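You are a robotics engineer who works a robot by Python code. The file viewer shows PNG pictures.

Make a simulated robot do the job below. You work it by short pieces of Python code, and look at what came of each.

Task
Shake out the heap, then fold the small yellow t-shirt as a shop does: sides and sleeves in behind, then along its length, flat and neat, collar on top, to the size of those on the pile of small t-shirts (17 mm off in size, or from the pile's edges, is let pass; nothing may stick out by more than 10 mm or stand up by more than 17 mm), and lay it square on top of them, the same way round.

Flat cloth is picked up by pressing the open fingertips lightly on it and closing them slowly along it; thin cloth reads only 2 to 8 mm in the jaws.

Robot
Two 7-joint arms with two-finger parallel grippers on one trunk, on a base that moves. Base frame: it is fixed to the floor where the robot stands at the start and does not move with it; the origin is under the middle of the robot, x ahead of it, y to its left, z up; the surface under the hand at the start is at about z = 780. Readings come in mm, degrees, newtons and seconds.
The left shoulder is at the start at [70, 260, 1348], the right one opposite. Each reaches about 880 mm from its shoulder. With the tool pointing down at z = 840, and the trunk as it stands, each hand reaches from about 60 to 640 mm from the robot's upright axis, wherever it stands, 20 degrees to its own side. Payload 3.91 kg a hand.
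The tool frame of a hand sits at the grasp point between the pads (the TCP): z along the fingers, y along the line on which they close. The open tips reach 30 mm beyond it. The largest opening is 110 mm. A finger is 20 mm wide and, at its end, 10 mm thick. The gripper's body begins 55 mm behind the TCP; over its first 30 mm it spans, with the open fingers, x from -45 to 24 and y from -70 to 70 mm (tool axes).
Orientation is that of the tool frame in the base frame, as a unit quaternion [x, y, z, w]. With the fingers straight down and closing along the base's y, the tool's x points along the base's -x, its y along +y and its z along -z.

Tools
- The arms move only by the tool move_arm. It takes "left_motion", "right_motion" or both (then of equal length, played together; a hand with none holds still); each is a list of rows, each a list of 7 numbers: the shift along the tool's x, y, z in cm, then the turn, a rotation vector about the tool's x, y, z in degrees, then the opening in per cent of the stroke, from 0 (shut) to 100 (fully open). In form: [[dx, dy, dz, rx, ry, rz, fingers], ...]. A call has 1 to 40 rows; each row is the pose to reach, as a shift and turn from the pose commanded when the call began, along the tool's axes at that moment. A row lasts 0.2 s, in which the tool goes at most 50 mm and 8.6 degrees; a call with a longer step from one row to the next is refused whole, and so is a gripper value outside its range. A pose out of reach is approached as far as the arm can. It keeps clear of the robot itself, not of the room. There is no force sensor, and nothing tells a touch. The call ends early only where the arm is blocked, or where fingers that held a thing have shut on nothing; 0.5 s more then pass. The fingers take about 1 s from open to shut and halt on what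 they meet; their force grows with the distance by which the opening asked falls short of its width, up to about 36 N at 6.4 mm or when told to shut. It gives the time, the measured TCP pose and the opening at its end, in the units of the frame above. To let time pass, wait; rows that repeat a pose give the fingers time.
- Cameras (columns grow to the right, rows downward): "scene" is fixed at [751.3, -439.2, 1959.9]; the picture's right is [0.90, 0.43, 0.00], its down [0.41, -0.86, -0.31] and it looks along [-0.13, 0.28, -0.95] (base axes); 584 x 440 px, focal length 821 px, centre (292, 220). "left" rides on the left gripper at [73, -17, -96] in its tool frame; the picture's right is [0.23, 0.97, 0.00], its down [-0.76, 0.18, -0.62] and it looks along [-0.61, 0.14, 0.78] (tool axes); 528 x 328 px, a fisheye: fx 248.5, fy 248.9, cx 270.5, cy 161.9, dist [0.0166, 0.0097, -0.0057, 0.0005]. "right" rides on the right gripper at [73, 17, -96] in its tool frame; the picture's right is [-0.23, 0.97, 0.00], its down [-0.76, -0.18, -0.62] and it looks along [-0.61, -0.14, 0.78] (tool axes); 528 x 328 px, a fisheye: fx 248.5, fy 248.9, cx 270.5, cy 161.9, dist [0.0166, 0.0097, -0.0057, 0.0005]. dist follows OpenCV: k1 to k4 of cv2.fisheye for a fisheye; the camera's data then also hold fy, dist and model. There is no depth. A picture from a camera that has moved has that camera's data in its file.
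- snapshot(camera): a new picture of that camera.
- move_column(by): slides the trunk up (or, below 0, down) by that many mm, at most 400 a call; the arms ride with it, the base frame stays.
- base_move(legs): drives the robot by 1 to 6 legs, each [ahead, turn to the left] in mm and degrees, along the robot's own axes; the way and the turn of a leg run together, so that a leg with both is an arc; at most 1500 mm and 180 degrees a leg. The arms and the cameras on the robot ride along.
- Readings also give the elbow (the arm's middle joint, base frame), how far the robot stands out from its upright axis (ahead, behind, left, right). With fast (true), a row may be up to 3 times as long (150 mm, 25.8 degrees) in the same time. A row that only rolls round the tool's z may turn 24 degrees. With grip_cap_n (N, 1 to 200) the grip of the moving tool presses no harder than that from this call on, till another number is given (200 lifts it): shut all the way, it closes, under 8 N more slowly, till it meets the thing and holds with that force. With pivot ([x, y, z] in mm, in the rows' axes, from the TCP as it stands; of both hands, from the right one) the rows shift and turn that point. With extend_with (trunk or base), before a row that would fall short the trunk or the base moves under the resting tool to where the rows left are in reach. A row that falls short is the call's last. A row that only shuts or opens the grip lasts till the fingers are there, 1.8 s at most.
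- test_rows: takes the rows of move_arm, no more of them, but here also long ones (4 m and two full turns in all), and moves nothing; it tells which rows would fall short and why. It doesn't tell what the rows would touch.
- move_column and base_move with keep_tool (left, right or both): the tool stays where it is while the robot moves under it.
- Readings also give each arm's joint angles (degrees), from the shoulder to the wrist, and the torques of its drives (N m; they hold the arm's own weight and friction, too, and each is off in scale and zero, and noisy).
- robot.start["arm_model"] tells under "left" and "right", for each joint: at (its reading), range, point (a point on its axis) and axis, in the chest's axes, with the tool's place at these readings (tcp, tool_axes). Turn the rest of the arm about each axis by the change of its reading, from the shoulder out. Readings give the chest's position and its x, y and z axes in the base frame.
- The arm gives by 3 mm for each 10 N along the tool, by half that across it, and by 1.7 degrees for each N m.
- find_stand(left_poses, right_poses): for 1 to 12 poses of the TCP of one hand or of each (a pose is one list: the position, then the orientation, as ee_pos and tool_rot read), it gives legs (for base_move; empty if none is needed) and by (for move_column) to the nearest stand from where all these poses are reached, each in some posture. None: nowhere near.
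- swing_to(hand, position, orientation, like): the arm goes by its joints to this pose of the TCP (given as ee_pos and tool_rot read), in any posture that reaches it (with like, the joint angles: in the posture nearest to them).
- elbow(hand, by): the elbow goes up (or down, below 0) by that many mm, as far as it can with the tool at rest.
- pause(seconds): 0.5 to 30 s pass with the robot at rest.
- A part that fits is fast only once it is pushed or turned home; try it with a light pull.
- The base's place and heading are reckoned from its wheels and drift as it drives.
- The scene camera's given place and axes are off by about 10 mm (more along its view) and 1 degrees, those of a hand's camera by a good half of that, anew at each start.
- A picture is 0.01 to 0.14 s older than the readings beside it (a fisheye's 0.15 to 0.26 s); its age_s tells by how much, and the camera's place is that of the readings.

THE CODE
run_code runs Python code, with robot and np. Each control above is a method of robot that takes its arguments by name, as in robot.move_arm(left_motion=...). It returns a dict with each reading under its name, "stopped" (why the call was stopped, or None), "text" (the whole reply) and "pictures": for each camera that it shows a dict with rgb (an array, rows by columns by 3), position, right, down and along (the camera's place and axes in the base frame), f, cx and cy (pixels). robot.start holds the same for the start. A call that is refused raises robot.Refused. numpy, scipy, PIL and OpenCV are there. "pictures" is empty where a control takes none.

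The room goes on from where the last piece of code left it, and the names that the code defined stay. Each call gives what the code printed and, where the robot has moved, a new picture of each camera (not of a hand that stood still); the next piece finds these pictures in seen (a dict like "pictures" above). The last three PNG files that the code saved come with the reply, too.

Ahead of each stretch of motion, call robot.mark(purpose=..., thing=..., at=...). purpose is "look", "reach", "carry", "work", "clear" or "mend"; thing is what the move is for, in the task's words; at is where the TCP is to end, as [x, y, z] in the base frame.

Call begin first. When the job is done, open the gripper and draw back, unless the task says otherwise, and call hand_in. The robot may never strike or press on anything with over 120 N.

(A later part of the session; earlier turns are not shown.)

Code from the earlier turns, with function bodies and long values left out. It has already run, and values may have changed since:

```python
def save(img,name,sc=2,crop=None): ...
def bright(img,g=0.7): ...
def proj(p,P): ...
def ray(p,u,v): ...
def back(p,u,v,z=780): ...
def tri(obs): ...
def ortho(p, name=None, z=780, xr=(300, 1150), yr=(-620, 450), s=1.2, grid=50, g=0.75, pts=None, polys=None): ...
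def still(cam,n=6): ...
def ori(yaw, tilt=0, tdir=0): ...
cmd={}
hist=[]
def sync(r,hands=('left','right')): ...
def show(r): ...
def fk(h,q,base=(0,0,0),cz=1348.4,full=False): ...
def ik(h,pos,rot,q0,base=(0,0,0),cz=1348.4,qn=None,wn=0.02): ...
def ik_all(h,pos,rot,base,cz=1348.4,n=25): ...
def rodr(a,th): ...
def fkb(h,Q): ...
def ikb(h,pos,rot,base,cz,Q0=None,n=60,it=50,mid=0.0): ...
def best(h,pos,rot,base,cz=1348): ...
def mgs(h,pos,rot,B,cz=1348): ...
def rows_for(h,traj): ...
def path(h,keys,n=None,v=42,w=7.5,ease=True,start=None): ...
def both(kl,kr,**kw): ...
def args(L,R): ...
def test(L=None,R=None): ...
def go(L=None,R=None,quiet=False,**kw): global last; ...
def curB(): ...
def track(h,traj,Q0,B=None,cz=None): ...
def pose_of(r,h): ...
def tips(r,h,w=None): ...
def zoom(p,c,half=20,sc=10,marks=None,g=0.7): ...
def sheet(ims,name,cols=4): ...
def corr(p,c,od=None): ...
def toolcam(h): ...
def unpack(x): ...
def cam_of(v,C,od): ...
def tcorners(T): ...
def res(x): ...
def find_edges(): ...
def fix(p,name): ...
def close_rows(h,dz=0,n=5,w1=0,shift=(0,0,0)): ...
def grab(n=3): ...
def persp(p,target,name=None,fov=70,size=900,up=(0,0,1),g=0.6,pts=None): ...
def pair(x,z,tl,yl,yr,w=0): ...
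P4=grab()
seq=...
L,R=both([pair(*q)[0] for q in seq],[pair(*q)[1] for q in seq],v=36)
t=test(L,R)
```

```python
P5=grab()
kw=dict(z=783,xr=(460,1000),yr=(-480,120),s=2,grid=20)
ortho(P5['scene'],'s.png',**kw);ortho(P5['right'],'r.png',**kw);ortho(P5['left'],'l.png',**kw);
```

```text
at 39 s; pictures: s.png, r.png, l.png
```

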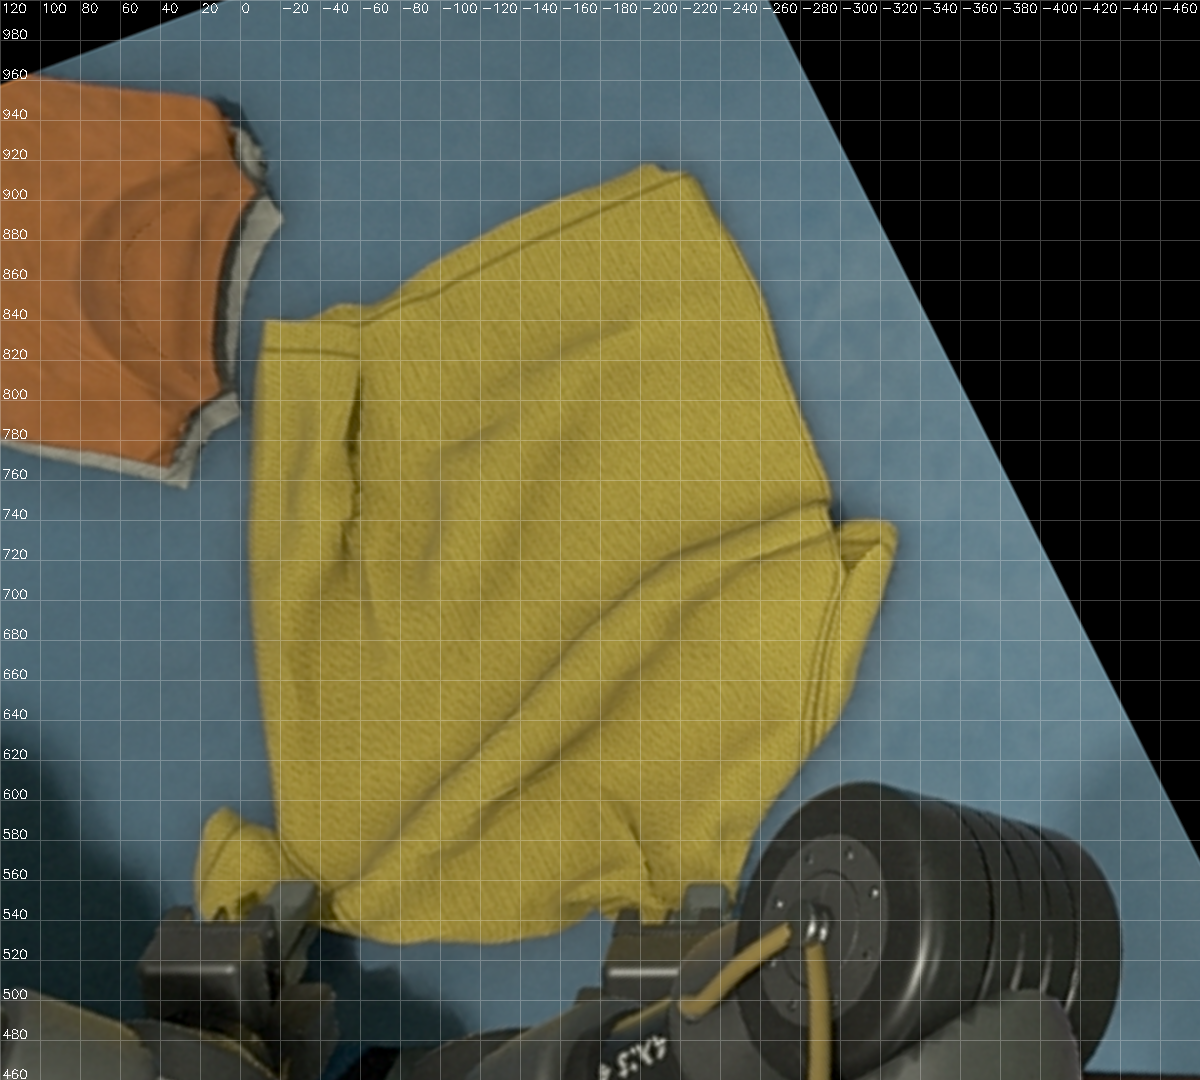

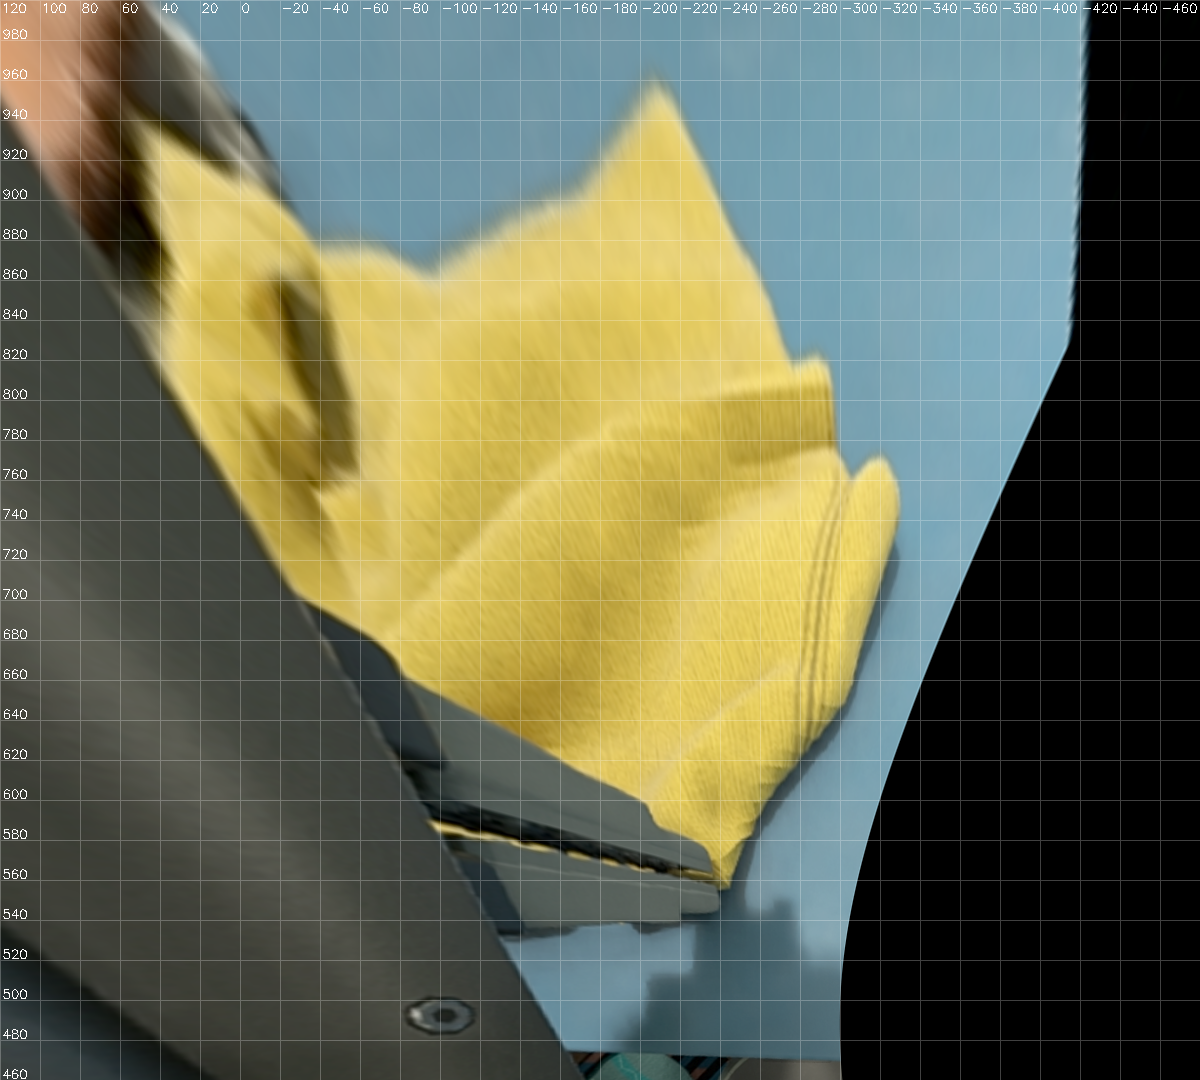

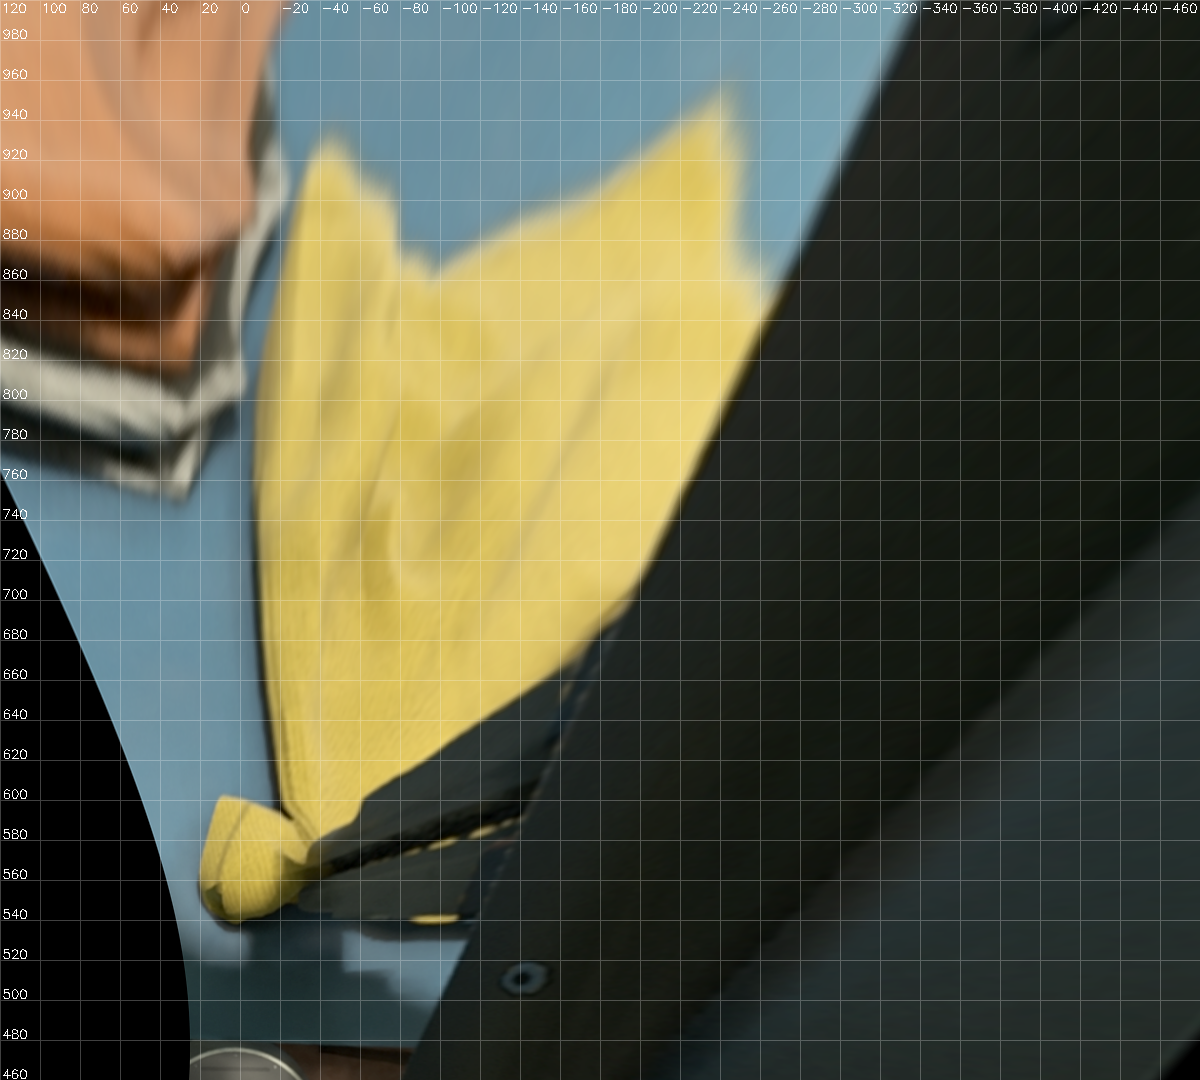

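```python
pl,rl,_=cmd['left'];pr,rr,_=cmd['right']
robot.mark(purpose='reach',thing='both shoulders of the small yellow t-shirt',at=[540,-40,875])
L0=[(pl,rl,36)];R0_=[(pr,rr,36)]
L=path('left',[(pl+[-12,0,25],ori(-90,18),44),((535,-35,875),ori(-95,0),50)],start=L0[0],n=11)
R=path('right',[(pr+[-10,0,28],ori(92,18),44),((608,-280,872),ori(138,0),44)],start=R0_[0],n=11)
t=test(L0+L,R0_+R)
if 'fall short' not in t['text']:
    go(L0+L,R0_+R)
    P6=grab()
    kw=dict(z=783,xr=(470,800),yr=(-360,80),s=2.8,grid=20)
    ortho(P6['scene'],'s.png',**kw);ortho(P6['right'],'r.png',**kw);ortho(P6['left'],'l.png',**kw);
```

```text
every row is in reach
t 42.4 stopped None base [192.5, -139.3, -0.8] chest [195.3, -139.8, 1348.4]
left [534.8, -35.3, 874.7] err [-0.2 -0.3 -0.3] 0.2 w 48.1 j [75.6, 10.5, -121.3, 114.4, -63.9, -26.6, 97.5] elb [630.0, 157.0, 1239.0]
right [608.2, -279.5, 871.9] err [ 0.2  0.5 -0.1] 0.1 w 44.1 j [81.5, 13.4, -126.1, 103.5, -54.3, -16.4, 38.7] elb [628.0, -469.0, 1275.0]
>> ["left joints allow a turn about the tool's z of: [270.0, -80.0]", "right joints allow a turn about the tool's z of: [140.0, -220.0]"]
at 42 s; pictures: scene, right, left, s.png, r.png, l.png
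```

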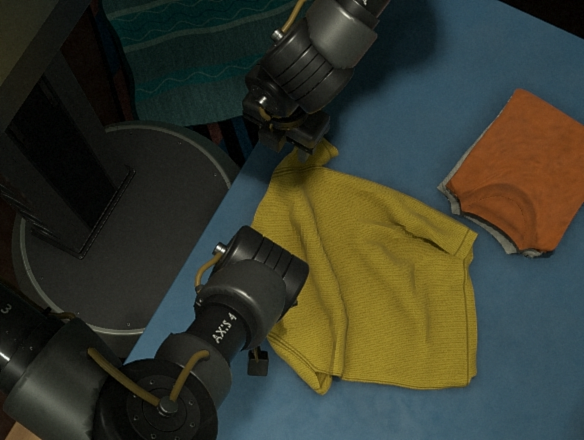

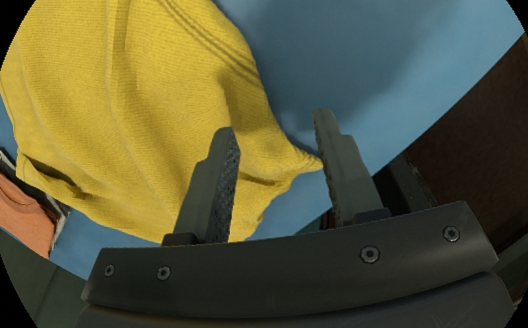

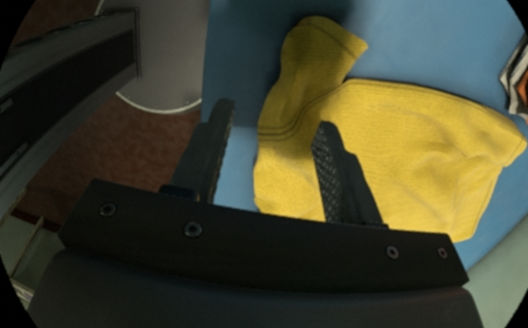

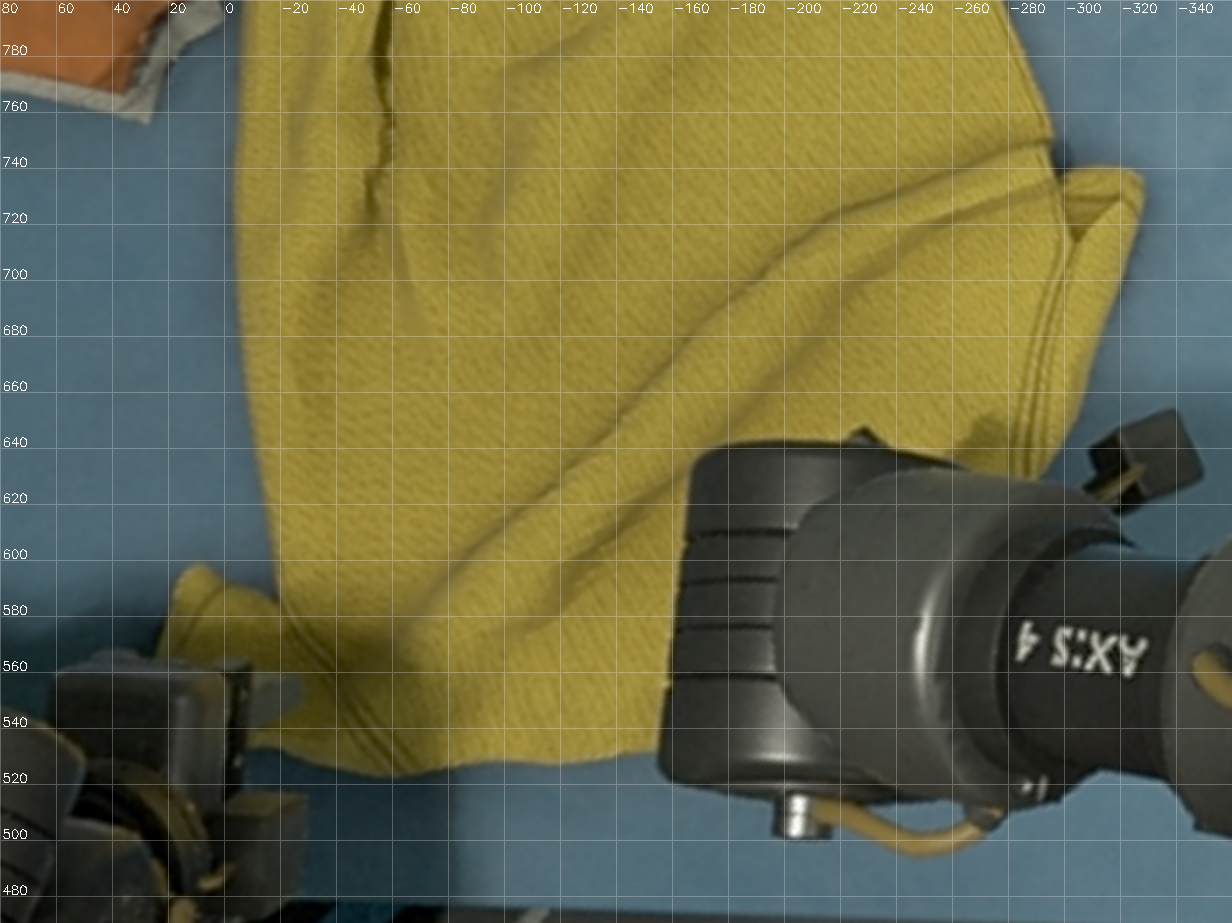

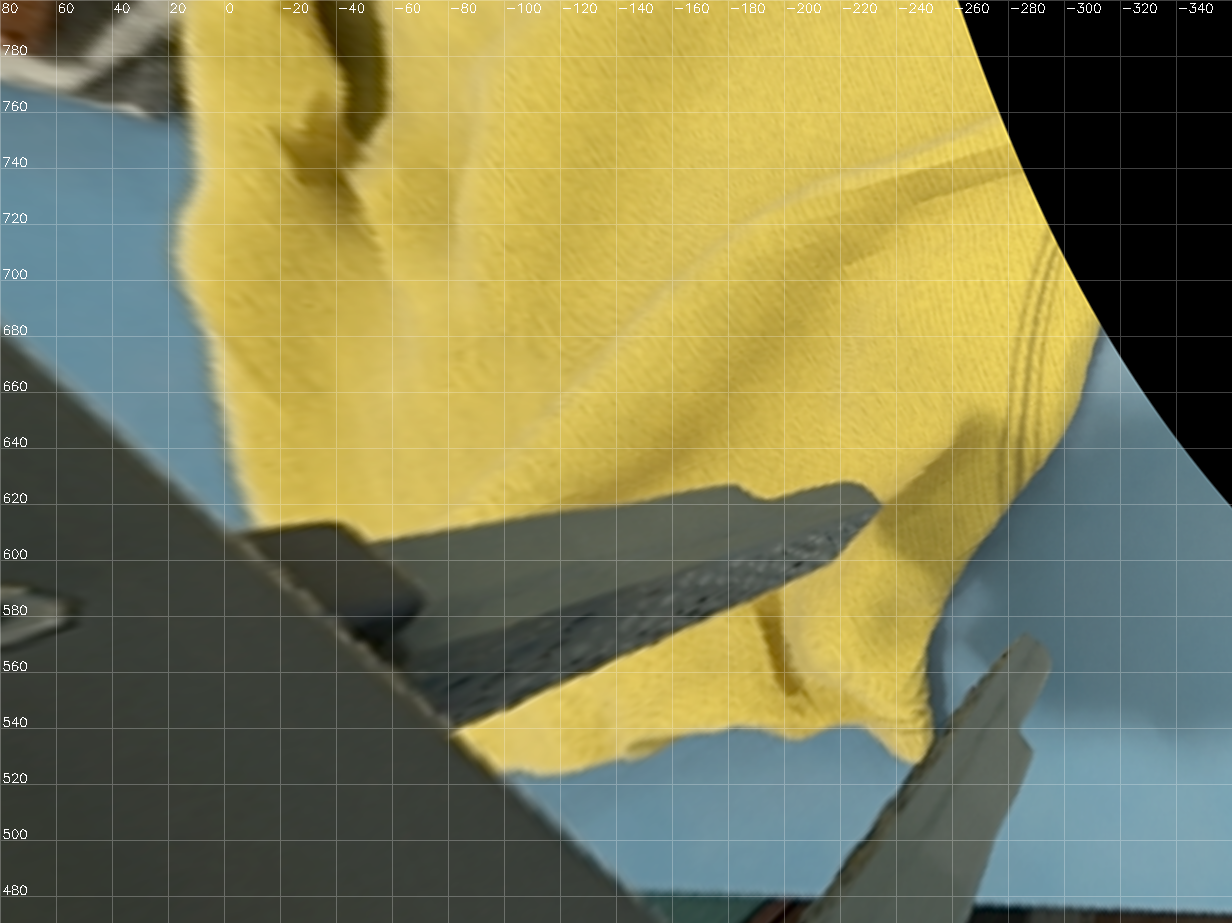

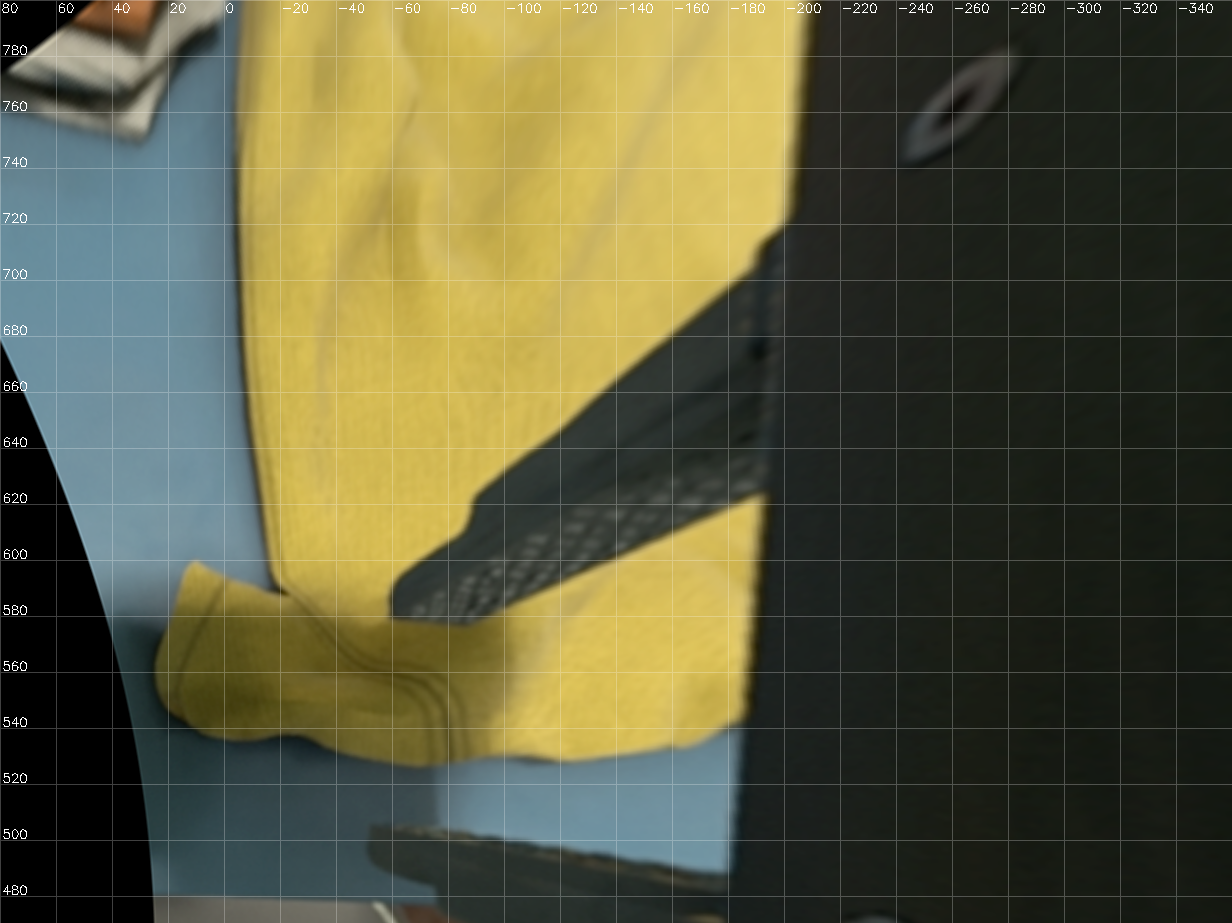

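```python
L,R=both([((640,-35,905),ori(-92,3),48),((800,-32,920),ori(-90,10),48)],[((622,-282,915),ori(145,0),40)],v=40)
t=test(L,R)
if 'fall short' not in t['text']:
    robot.mark(purpose='reach',thing='left hem corner and right shoulder of the small yellow t-shirt',at=[832,-32,812])
    go(L,R)
    r=robot.move_column(by=-50); last=r
    for h in cmd: cmd[h]=(cmd[h][0]+[0,0,-50],)+cmd[h][1:]
    show(r)
    P7=grab()
    kw=dict(z=790,xr=(680,960),yr=(-200,80),s=3,grid=20)
    ortho(P7['scene'],'s.png',**kw);ortho(P7['left'],'l.png',**kw);ortho(P7['right'],'r.png',z=783,xr=(500,780),yr=(-380,-100),s=3,grid=20);
```

```text
every row is in reach
t 44.8 stopped None base [192.5, -139.3, -0.8] chest [195.1, -139.6, 1348.4]
left [799.7, -31.6, 919.8] err [-0.3  0.4 -0.2] 0.2 w 48.1 j [84.9, 8.0, -119.8, 71.8, -55.4, -5.0, 67.1] elb [645.0, 140.0, 1300.0]
right [621.3, -281.5, 914.6] err [-0.7  0.5 -0.4] 0.2 w 41.1 j [87.7, 14.0, -125.6, 107.2, -55.6, -12.3, 34.3] elb [633.0, -473.0, 1315.0]
>> ["left joints allow a turn about the tool's z of: [250.0, -120.0]", "right joints allow a turn about the tool's z of: [140.0, -210.0]"]
t 46.0 stopped None base [192.5, -139.3, -0.8] chest [194.8, -139.8, 1301.0]
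left [799.5, -31.9, 870.3] err [-0.5  0.1  0.3] 0.2 w 48.1 j [84.5, 7.9, -119.6, 71.5, -55.4, -5.3, 66.8] elb [644.0, 140.0, 1250.0]
right [621.4, -281.2, 865.0] err [-0.6  0.8  0. ] 0.2 w 41.1 j [87.5, 13.8, -126.0, 106.8, -55.2, -12.3, 34.2] elb [633.0, -472.0, 1267.0]
at 46 s; pictures: scene, right, left, s.png, l.png, r.png
```

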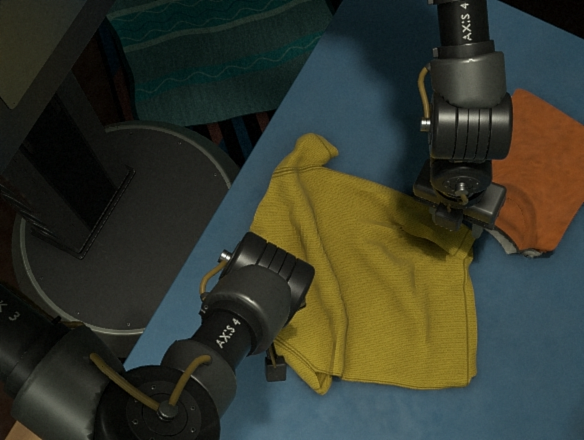

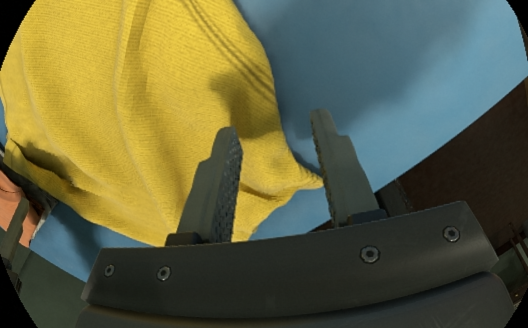

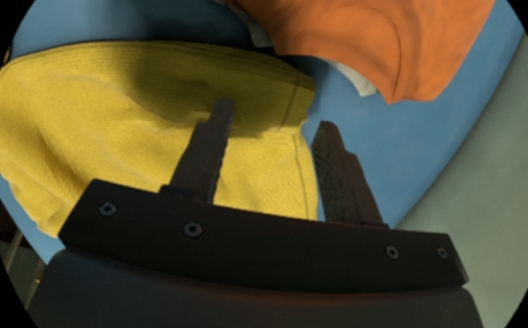

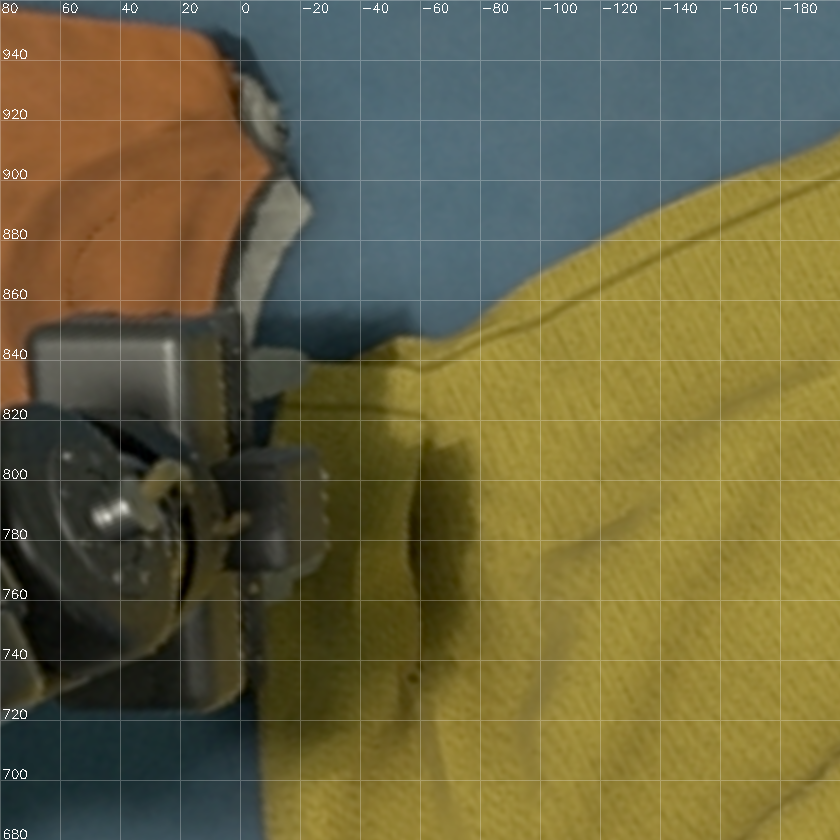

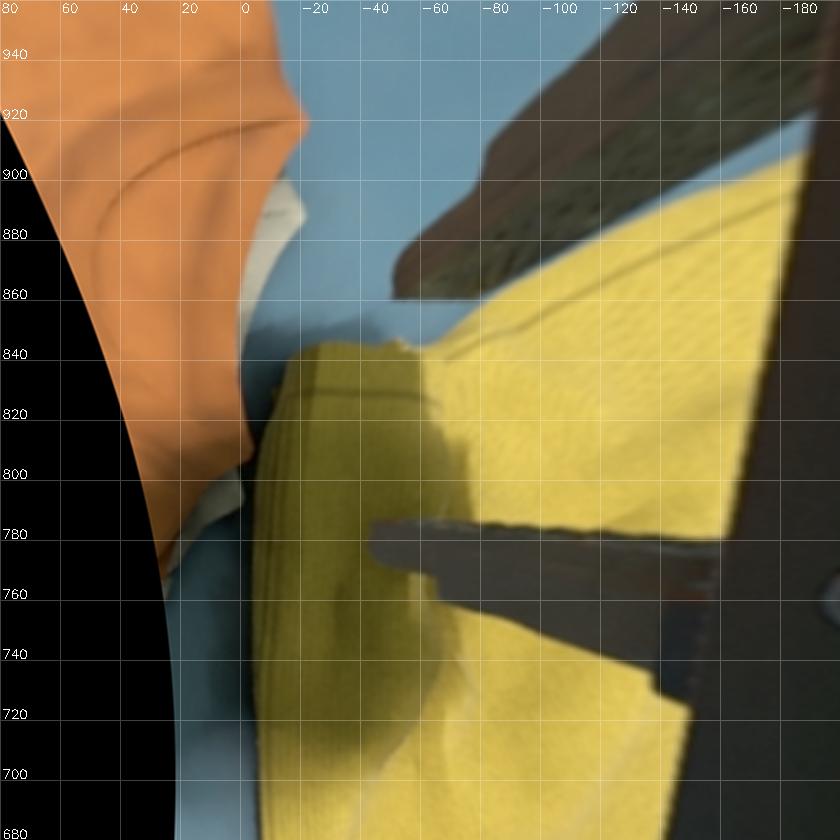

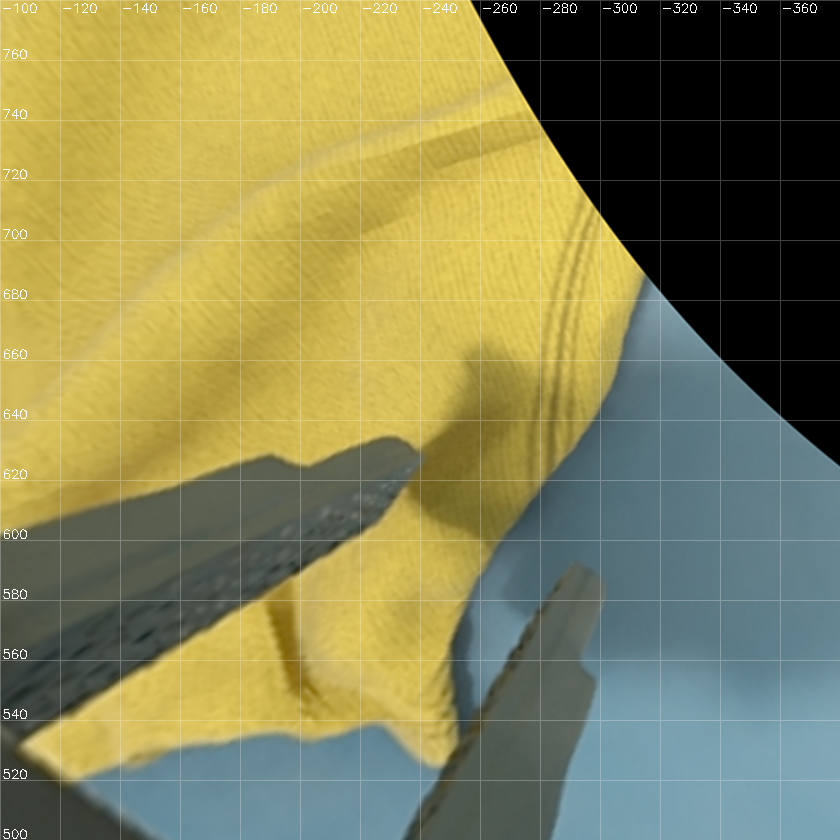

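```python
L,R=both([((833,-30,845),ori(-90,2),44),((835,-29,809.5),ori(-90,0),44)],[((626,-280,840),ori(145,0),40),((626,-280,809),ori(145,0),40)],v=22)
t=test(L,R)
if 'fall short' not in t['text']:
    go(L,R)
    go(close_rows('left',0),close_rows('right',0));
```

```text
every row is in reach
t 47.4 stopped None base [192.5, -139.3, -0.8] chest [192.6, -139.9, 1298.2]
left [834.0, -29.4, 813.9] err [-1.  -0.4  4.4] 0.3 w 45.1 j [74.0, -8.9, -133.8, 24.5, -54.8, 28.0, 49.3] elb [618.0, 34.0, 1175.0]
right [624.9, -279.5, 813.7] err [-1.1  0.5  4.7] 0.6 w 40.8 j [80.0, 13.8, -124.7, 98.8, -54.1, -15.2, 27.5] elb [625.0, -471.0, 1216.0]
>> ["left joints allow a turn about the tool's z of: [230.0, -130.0]", "right joints allow a turn about the tool's z of: [150.0, -210.0]"]
t 54.0 stopped None base [192.5, -139.3, -0.8] chest [192.9, -139.4, 1297.7]
left [834.1, -28.6, 814.0] err [-0.9  0.4  4.5] 0.5 w 8.8 j [74.2, -8.6, -133.2, 25.0, -54.9, 27.5, 49.1] elb [618.0, 36.0, 1176.0]
right [626.5, -277.7, 813.9] err [0.5 2.3 4.9] 0.4 w 5.2 j [80.1, 13.5, -124.5, 98.5, -54.3, -14.8, 27.3] elb [626.0, -470.0, 1216.0]
>> ["left joints allow a turn about the tool's z of: [230.0, -130.0]", "right joints allow a turn about the tool's z of: [150.0, -210.0]"]
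at 54 s; pictures: scene, right, left
```

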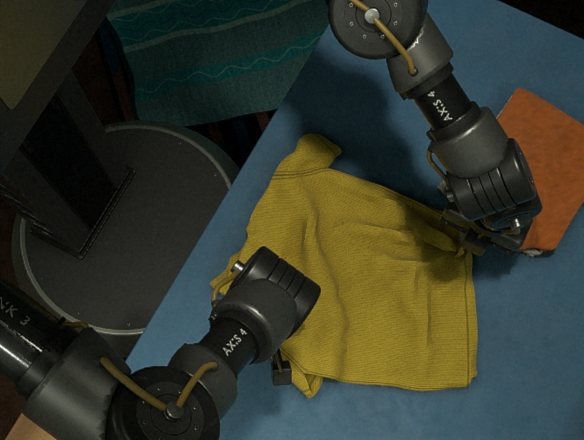

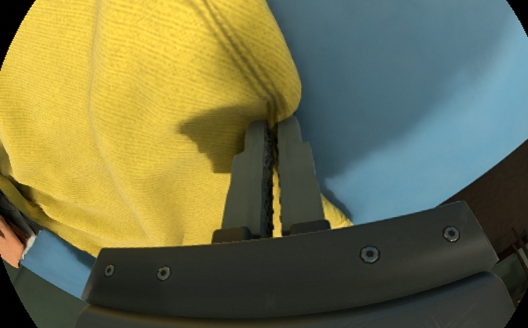

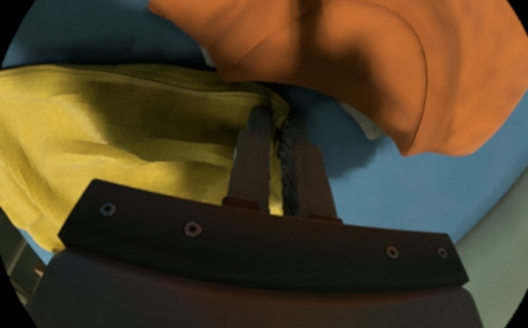

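```python
def tcp(tip,rot): return np.array(tip,float)-rot.apply([0,0,30])
def K(tip,rot,w=0): return (tcp(tip,rot),rot,w)
L,R=both([K((837,-36,808),ori(-90,6)),K((862,-62,828),ori(-90,20)),K((888,-82,830),ori(-90,30))],
         [K((624,-281,815),ori(140)),K((612,-290,860),ori(120)),K((600,-298,885),ori(105))],v=22)
t=test(L,R)
if 'fall short' not in t['text']:
    robot.mark(purpose='work',thing='pull the small yellow t-shirt flat',at=L[-1][0].tolist())
    go(L,R)
    P8=grab()
    kw=dict(z=783,xr=(460,1000),yr=(-480,120),s=2,grid=20)
    ortho(P8['scene'],'s.png',**kw)
```

```text
every row is in reach
t 56.3 stopped None base [192.5, -139.3, -0.8] chest [195.3, -140.0, 1297.3]
left [873.1, -81.9, 855.9] err [ 0.1  0.1 -0.1] 0.1 w 3.4 j [79.5, 0.5, -120.2, 59.1, -44.8, -21.1, 62.0] elb [638.0, 91.0, 1213.1]
right [599.7, -297.9, 915.0] err [-0.3  0.1  0. ] 0.3 w 2.2 j [89.1, 19.9, -116.3, 118.0, -66.6, -12.9, 79.6] elb [625.0, -509.0, 1278.0]
>> ["left joints allow a turn about the tool's z of: [250.0, -260.0]", "right joints allow a turn about the tool's z of: [90.0, -250.0]"]
at 57 s; pictures: scene, right, left, s.png
```

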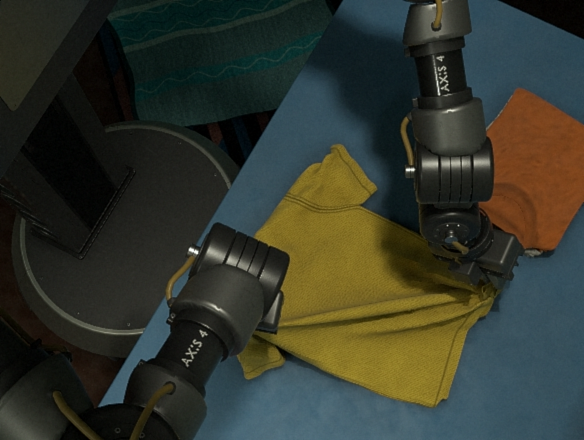

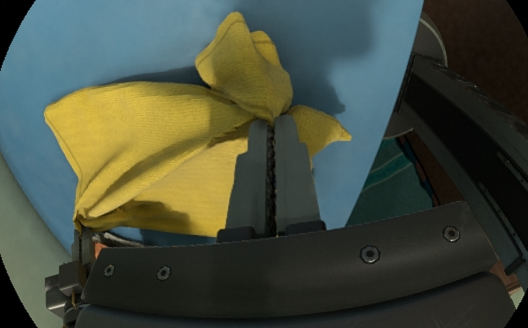

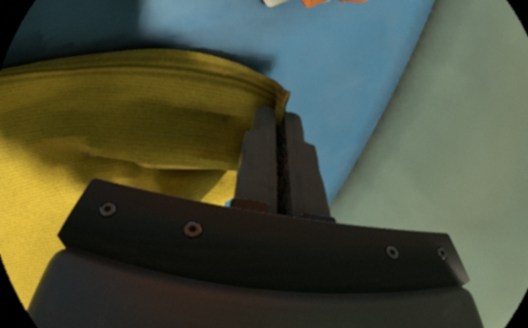

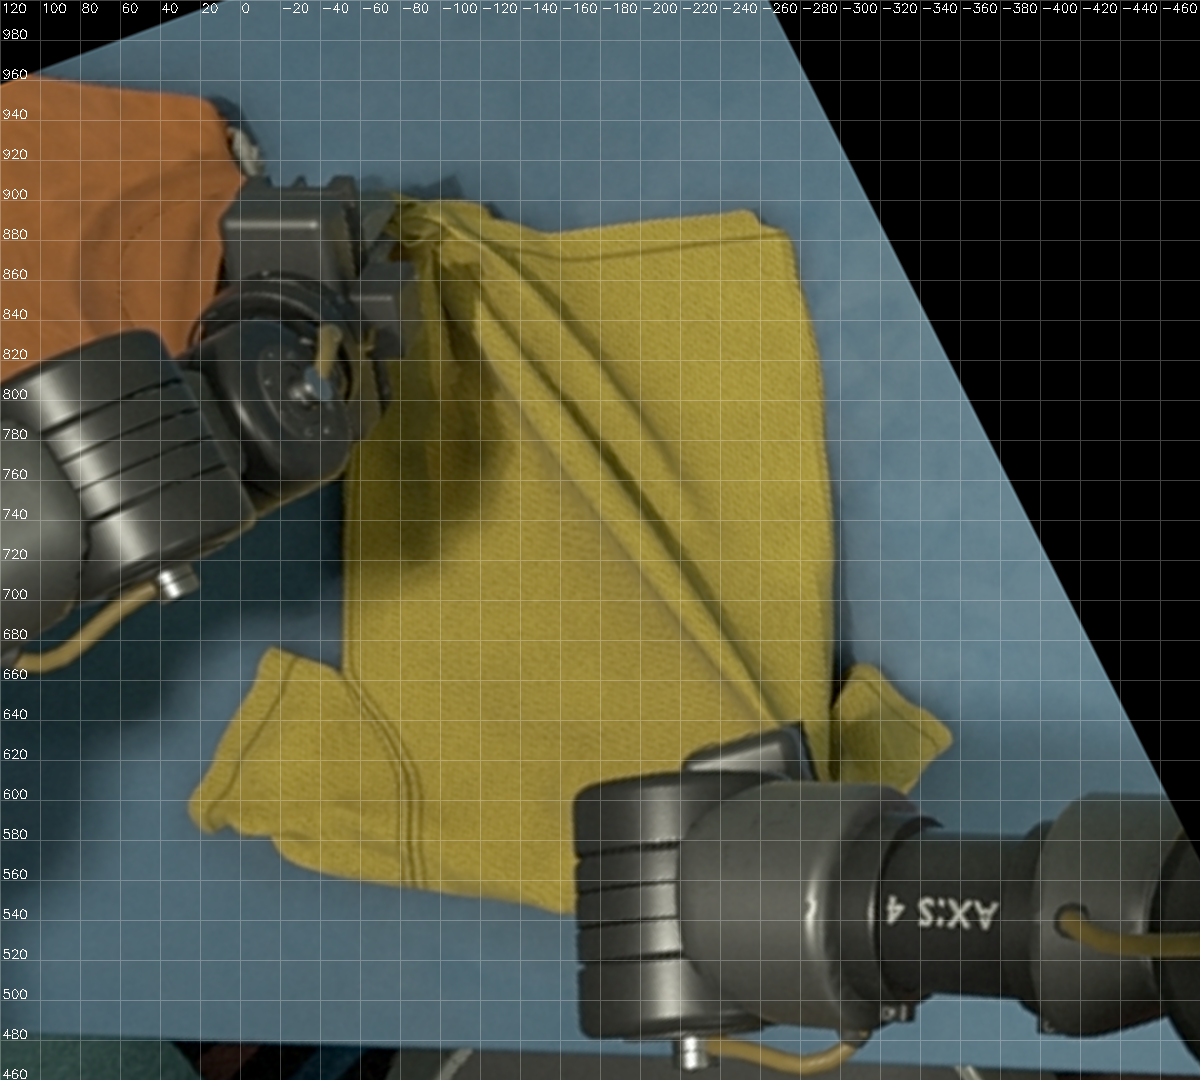

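```python
L,R=both([K((890,-70,788),ori(-90,26))],[K((592,-296,860),ori(102))],v=25)
go(L,R,quiet=True)
pl,rl,_=cmd['left']
go([(pl,rl,32)],None,quiet=True)
L,R=both([K((880,-66,830),ori(-90,22),36),K((850,-50,870),ori(-90,15),40)],[K((572,-316,815),ori(100)),K((562,-316,786),ori(100))],v=22)
go(L,R,quiet=True)
pr,rr,_=cmd['right']
robot.mark(purpose='clear',thing='right shoulder of the small yellow t-shirt',at=[660,-400,930])
R=[(pr,rr,30)]+path('right',[(pr+[0,0,45],rr,36),((690,-400,930),ori(90,10),40)],start=(pr,rr,30))
test(None,R)
go(None,R)
P9=grab()
kw=dict(z=781,xr=(460,1000),yr=(-480,120),s=2,grid=20)
ortho(P9['scene'],'s.png',**kw);ortho(P9['right'],'r.png',**kw);ortho(P9['left'],'l.png',**kw);
```

```text
>> ["left joints allow a turn about the tool's z of: [250.0, -260.0]", "right joints allow a turn about the tool's z of: [90.0, -260.0]"]
>> ["left joints allow a turn about the tool's z of: [250.0, -260.0]"]
>> ["left joints allow a turn about the tool's z of: [250.0, -310.0]", "right joints allow a turn about the tool's z of: [100.0, -250.0]"]
every row is in reach
Traceback (most recent call last):
  File "code30", line 12, in <module>
    go(None,R)
    ~~^^^^^^^^
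  File "code9", line 36, in go
    r=robot.move_arm(**args(L,R),**kw); last=r
Refused: row 7 steps farther than a row can; nothing moved
at 60 s; pictures: scene, right, left
```

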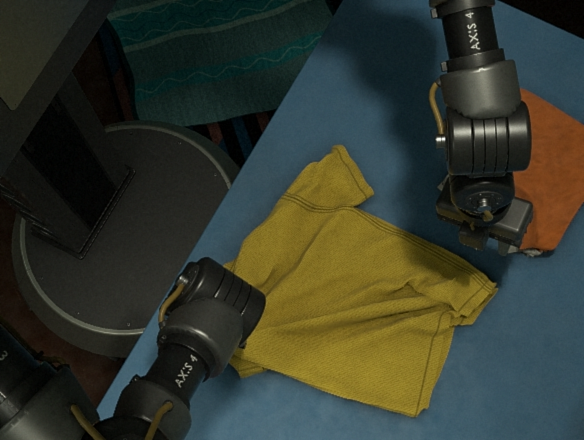

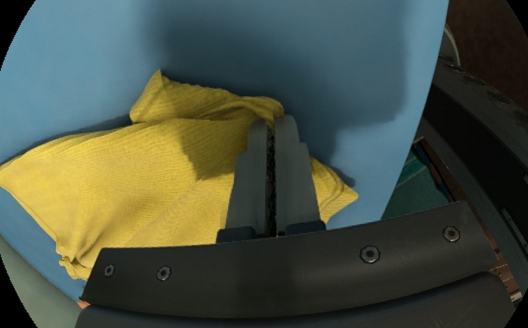

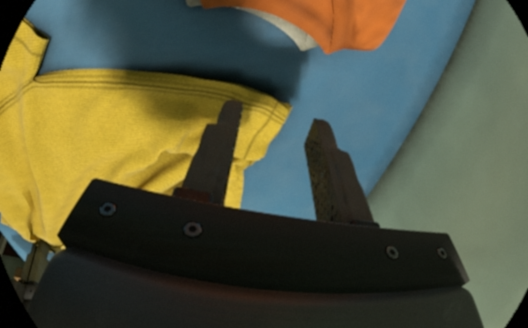

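```python
_path=path
def steps_ok(tr,st):
    a=[st]+tr
    return all(np.linalg.norm(q[0]-p[0])<48.5 and np.degrees((p[1].inv()*q[1]).magnitude())<8.3 for p,q in zip(a,a[1:]))
def path(h,keys,n=None,start=None,**kw):
    tr=_path(h,keys,n=n,start=start,**kw)
    while n is None and not steps_ok(tr,start or cmd[h]): tr=_path(h,keys,n=len(tr)+1,start=start,**kw)
    return tr
def both(kl,kr,sl=None,sr=None,**kw):
    n=max(len(path('left',kl,start=sl,**kw)),len(path('right',kr,start=sr,**kw)))
    while True:
        L,R=path('left',kl,n=n,start=sl,**kw),path('right',kr,n=n,start=sr,**kw)
        if steps_ok(L,sl or cmd['left']) and steps_ok(R,sr or cmd['right']): return L,R
        n+=1
def go(L=None,R=None,quiet=False,**kw):
    global last
    r=robot.move_arm(**args(L,R),**kw); last=r
    if L: cmd['left']=L[-1]
    if R: cmd['right']=R[-1]
    hist.append(r)
    ex=[l for l in r['text'].split('\n') if not l.startswith(('time_s','left_','right_','trunk','robot x','stands','chest','left joints','right joints'))]
    if not quiet or r['stopped'] or ex: show(r)
    if ex: print('>>',ex)
    if r['stopped']: raise RuntimeError(r['stopped'])
    return r
show(last)
P9=grab()
kw=dict(z=781,xr=(460,1000),yr=(-480,120),s=2,grid=20)
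ortho(P9['scene'],'s.png',**kw);ortho(P9['right'],'r.png',**kw);ortho(P9['left'],'l.png',**kw);
```

```text
t 60.1 stopped None base [192.5, -139.3, -0.8] chest [195.3, -140.0, 1298.7]
left [842.2, -49.7, 899.3] err [-0.   0.3  0.3] 0.3 w 39.4 j [85.6, 5.0, -116.0, 64.3, -57.4, -6.5, 62.9] elb [646.0, 119.0, 1256.0]
right [562.2, -315.8, 816.6] err [0.2 0.2 0.6] 0.1 w 2.2 j [75.6, 21.6, -120.9, 112.3, -60.4, -25.7, 76.7] elb [606.0, -520.0, 1193.0]
at 61 s; pictures: s.png, r.png, l.png
```

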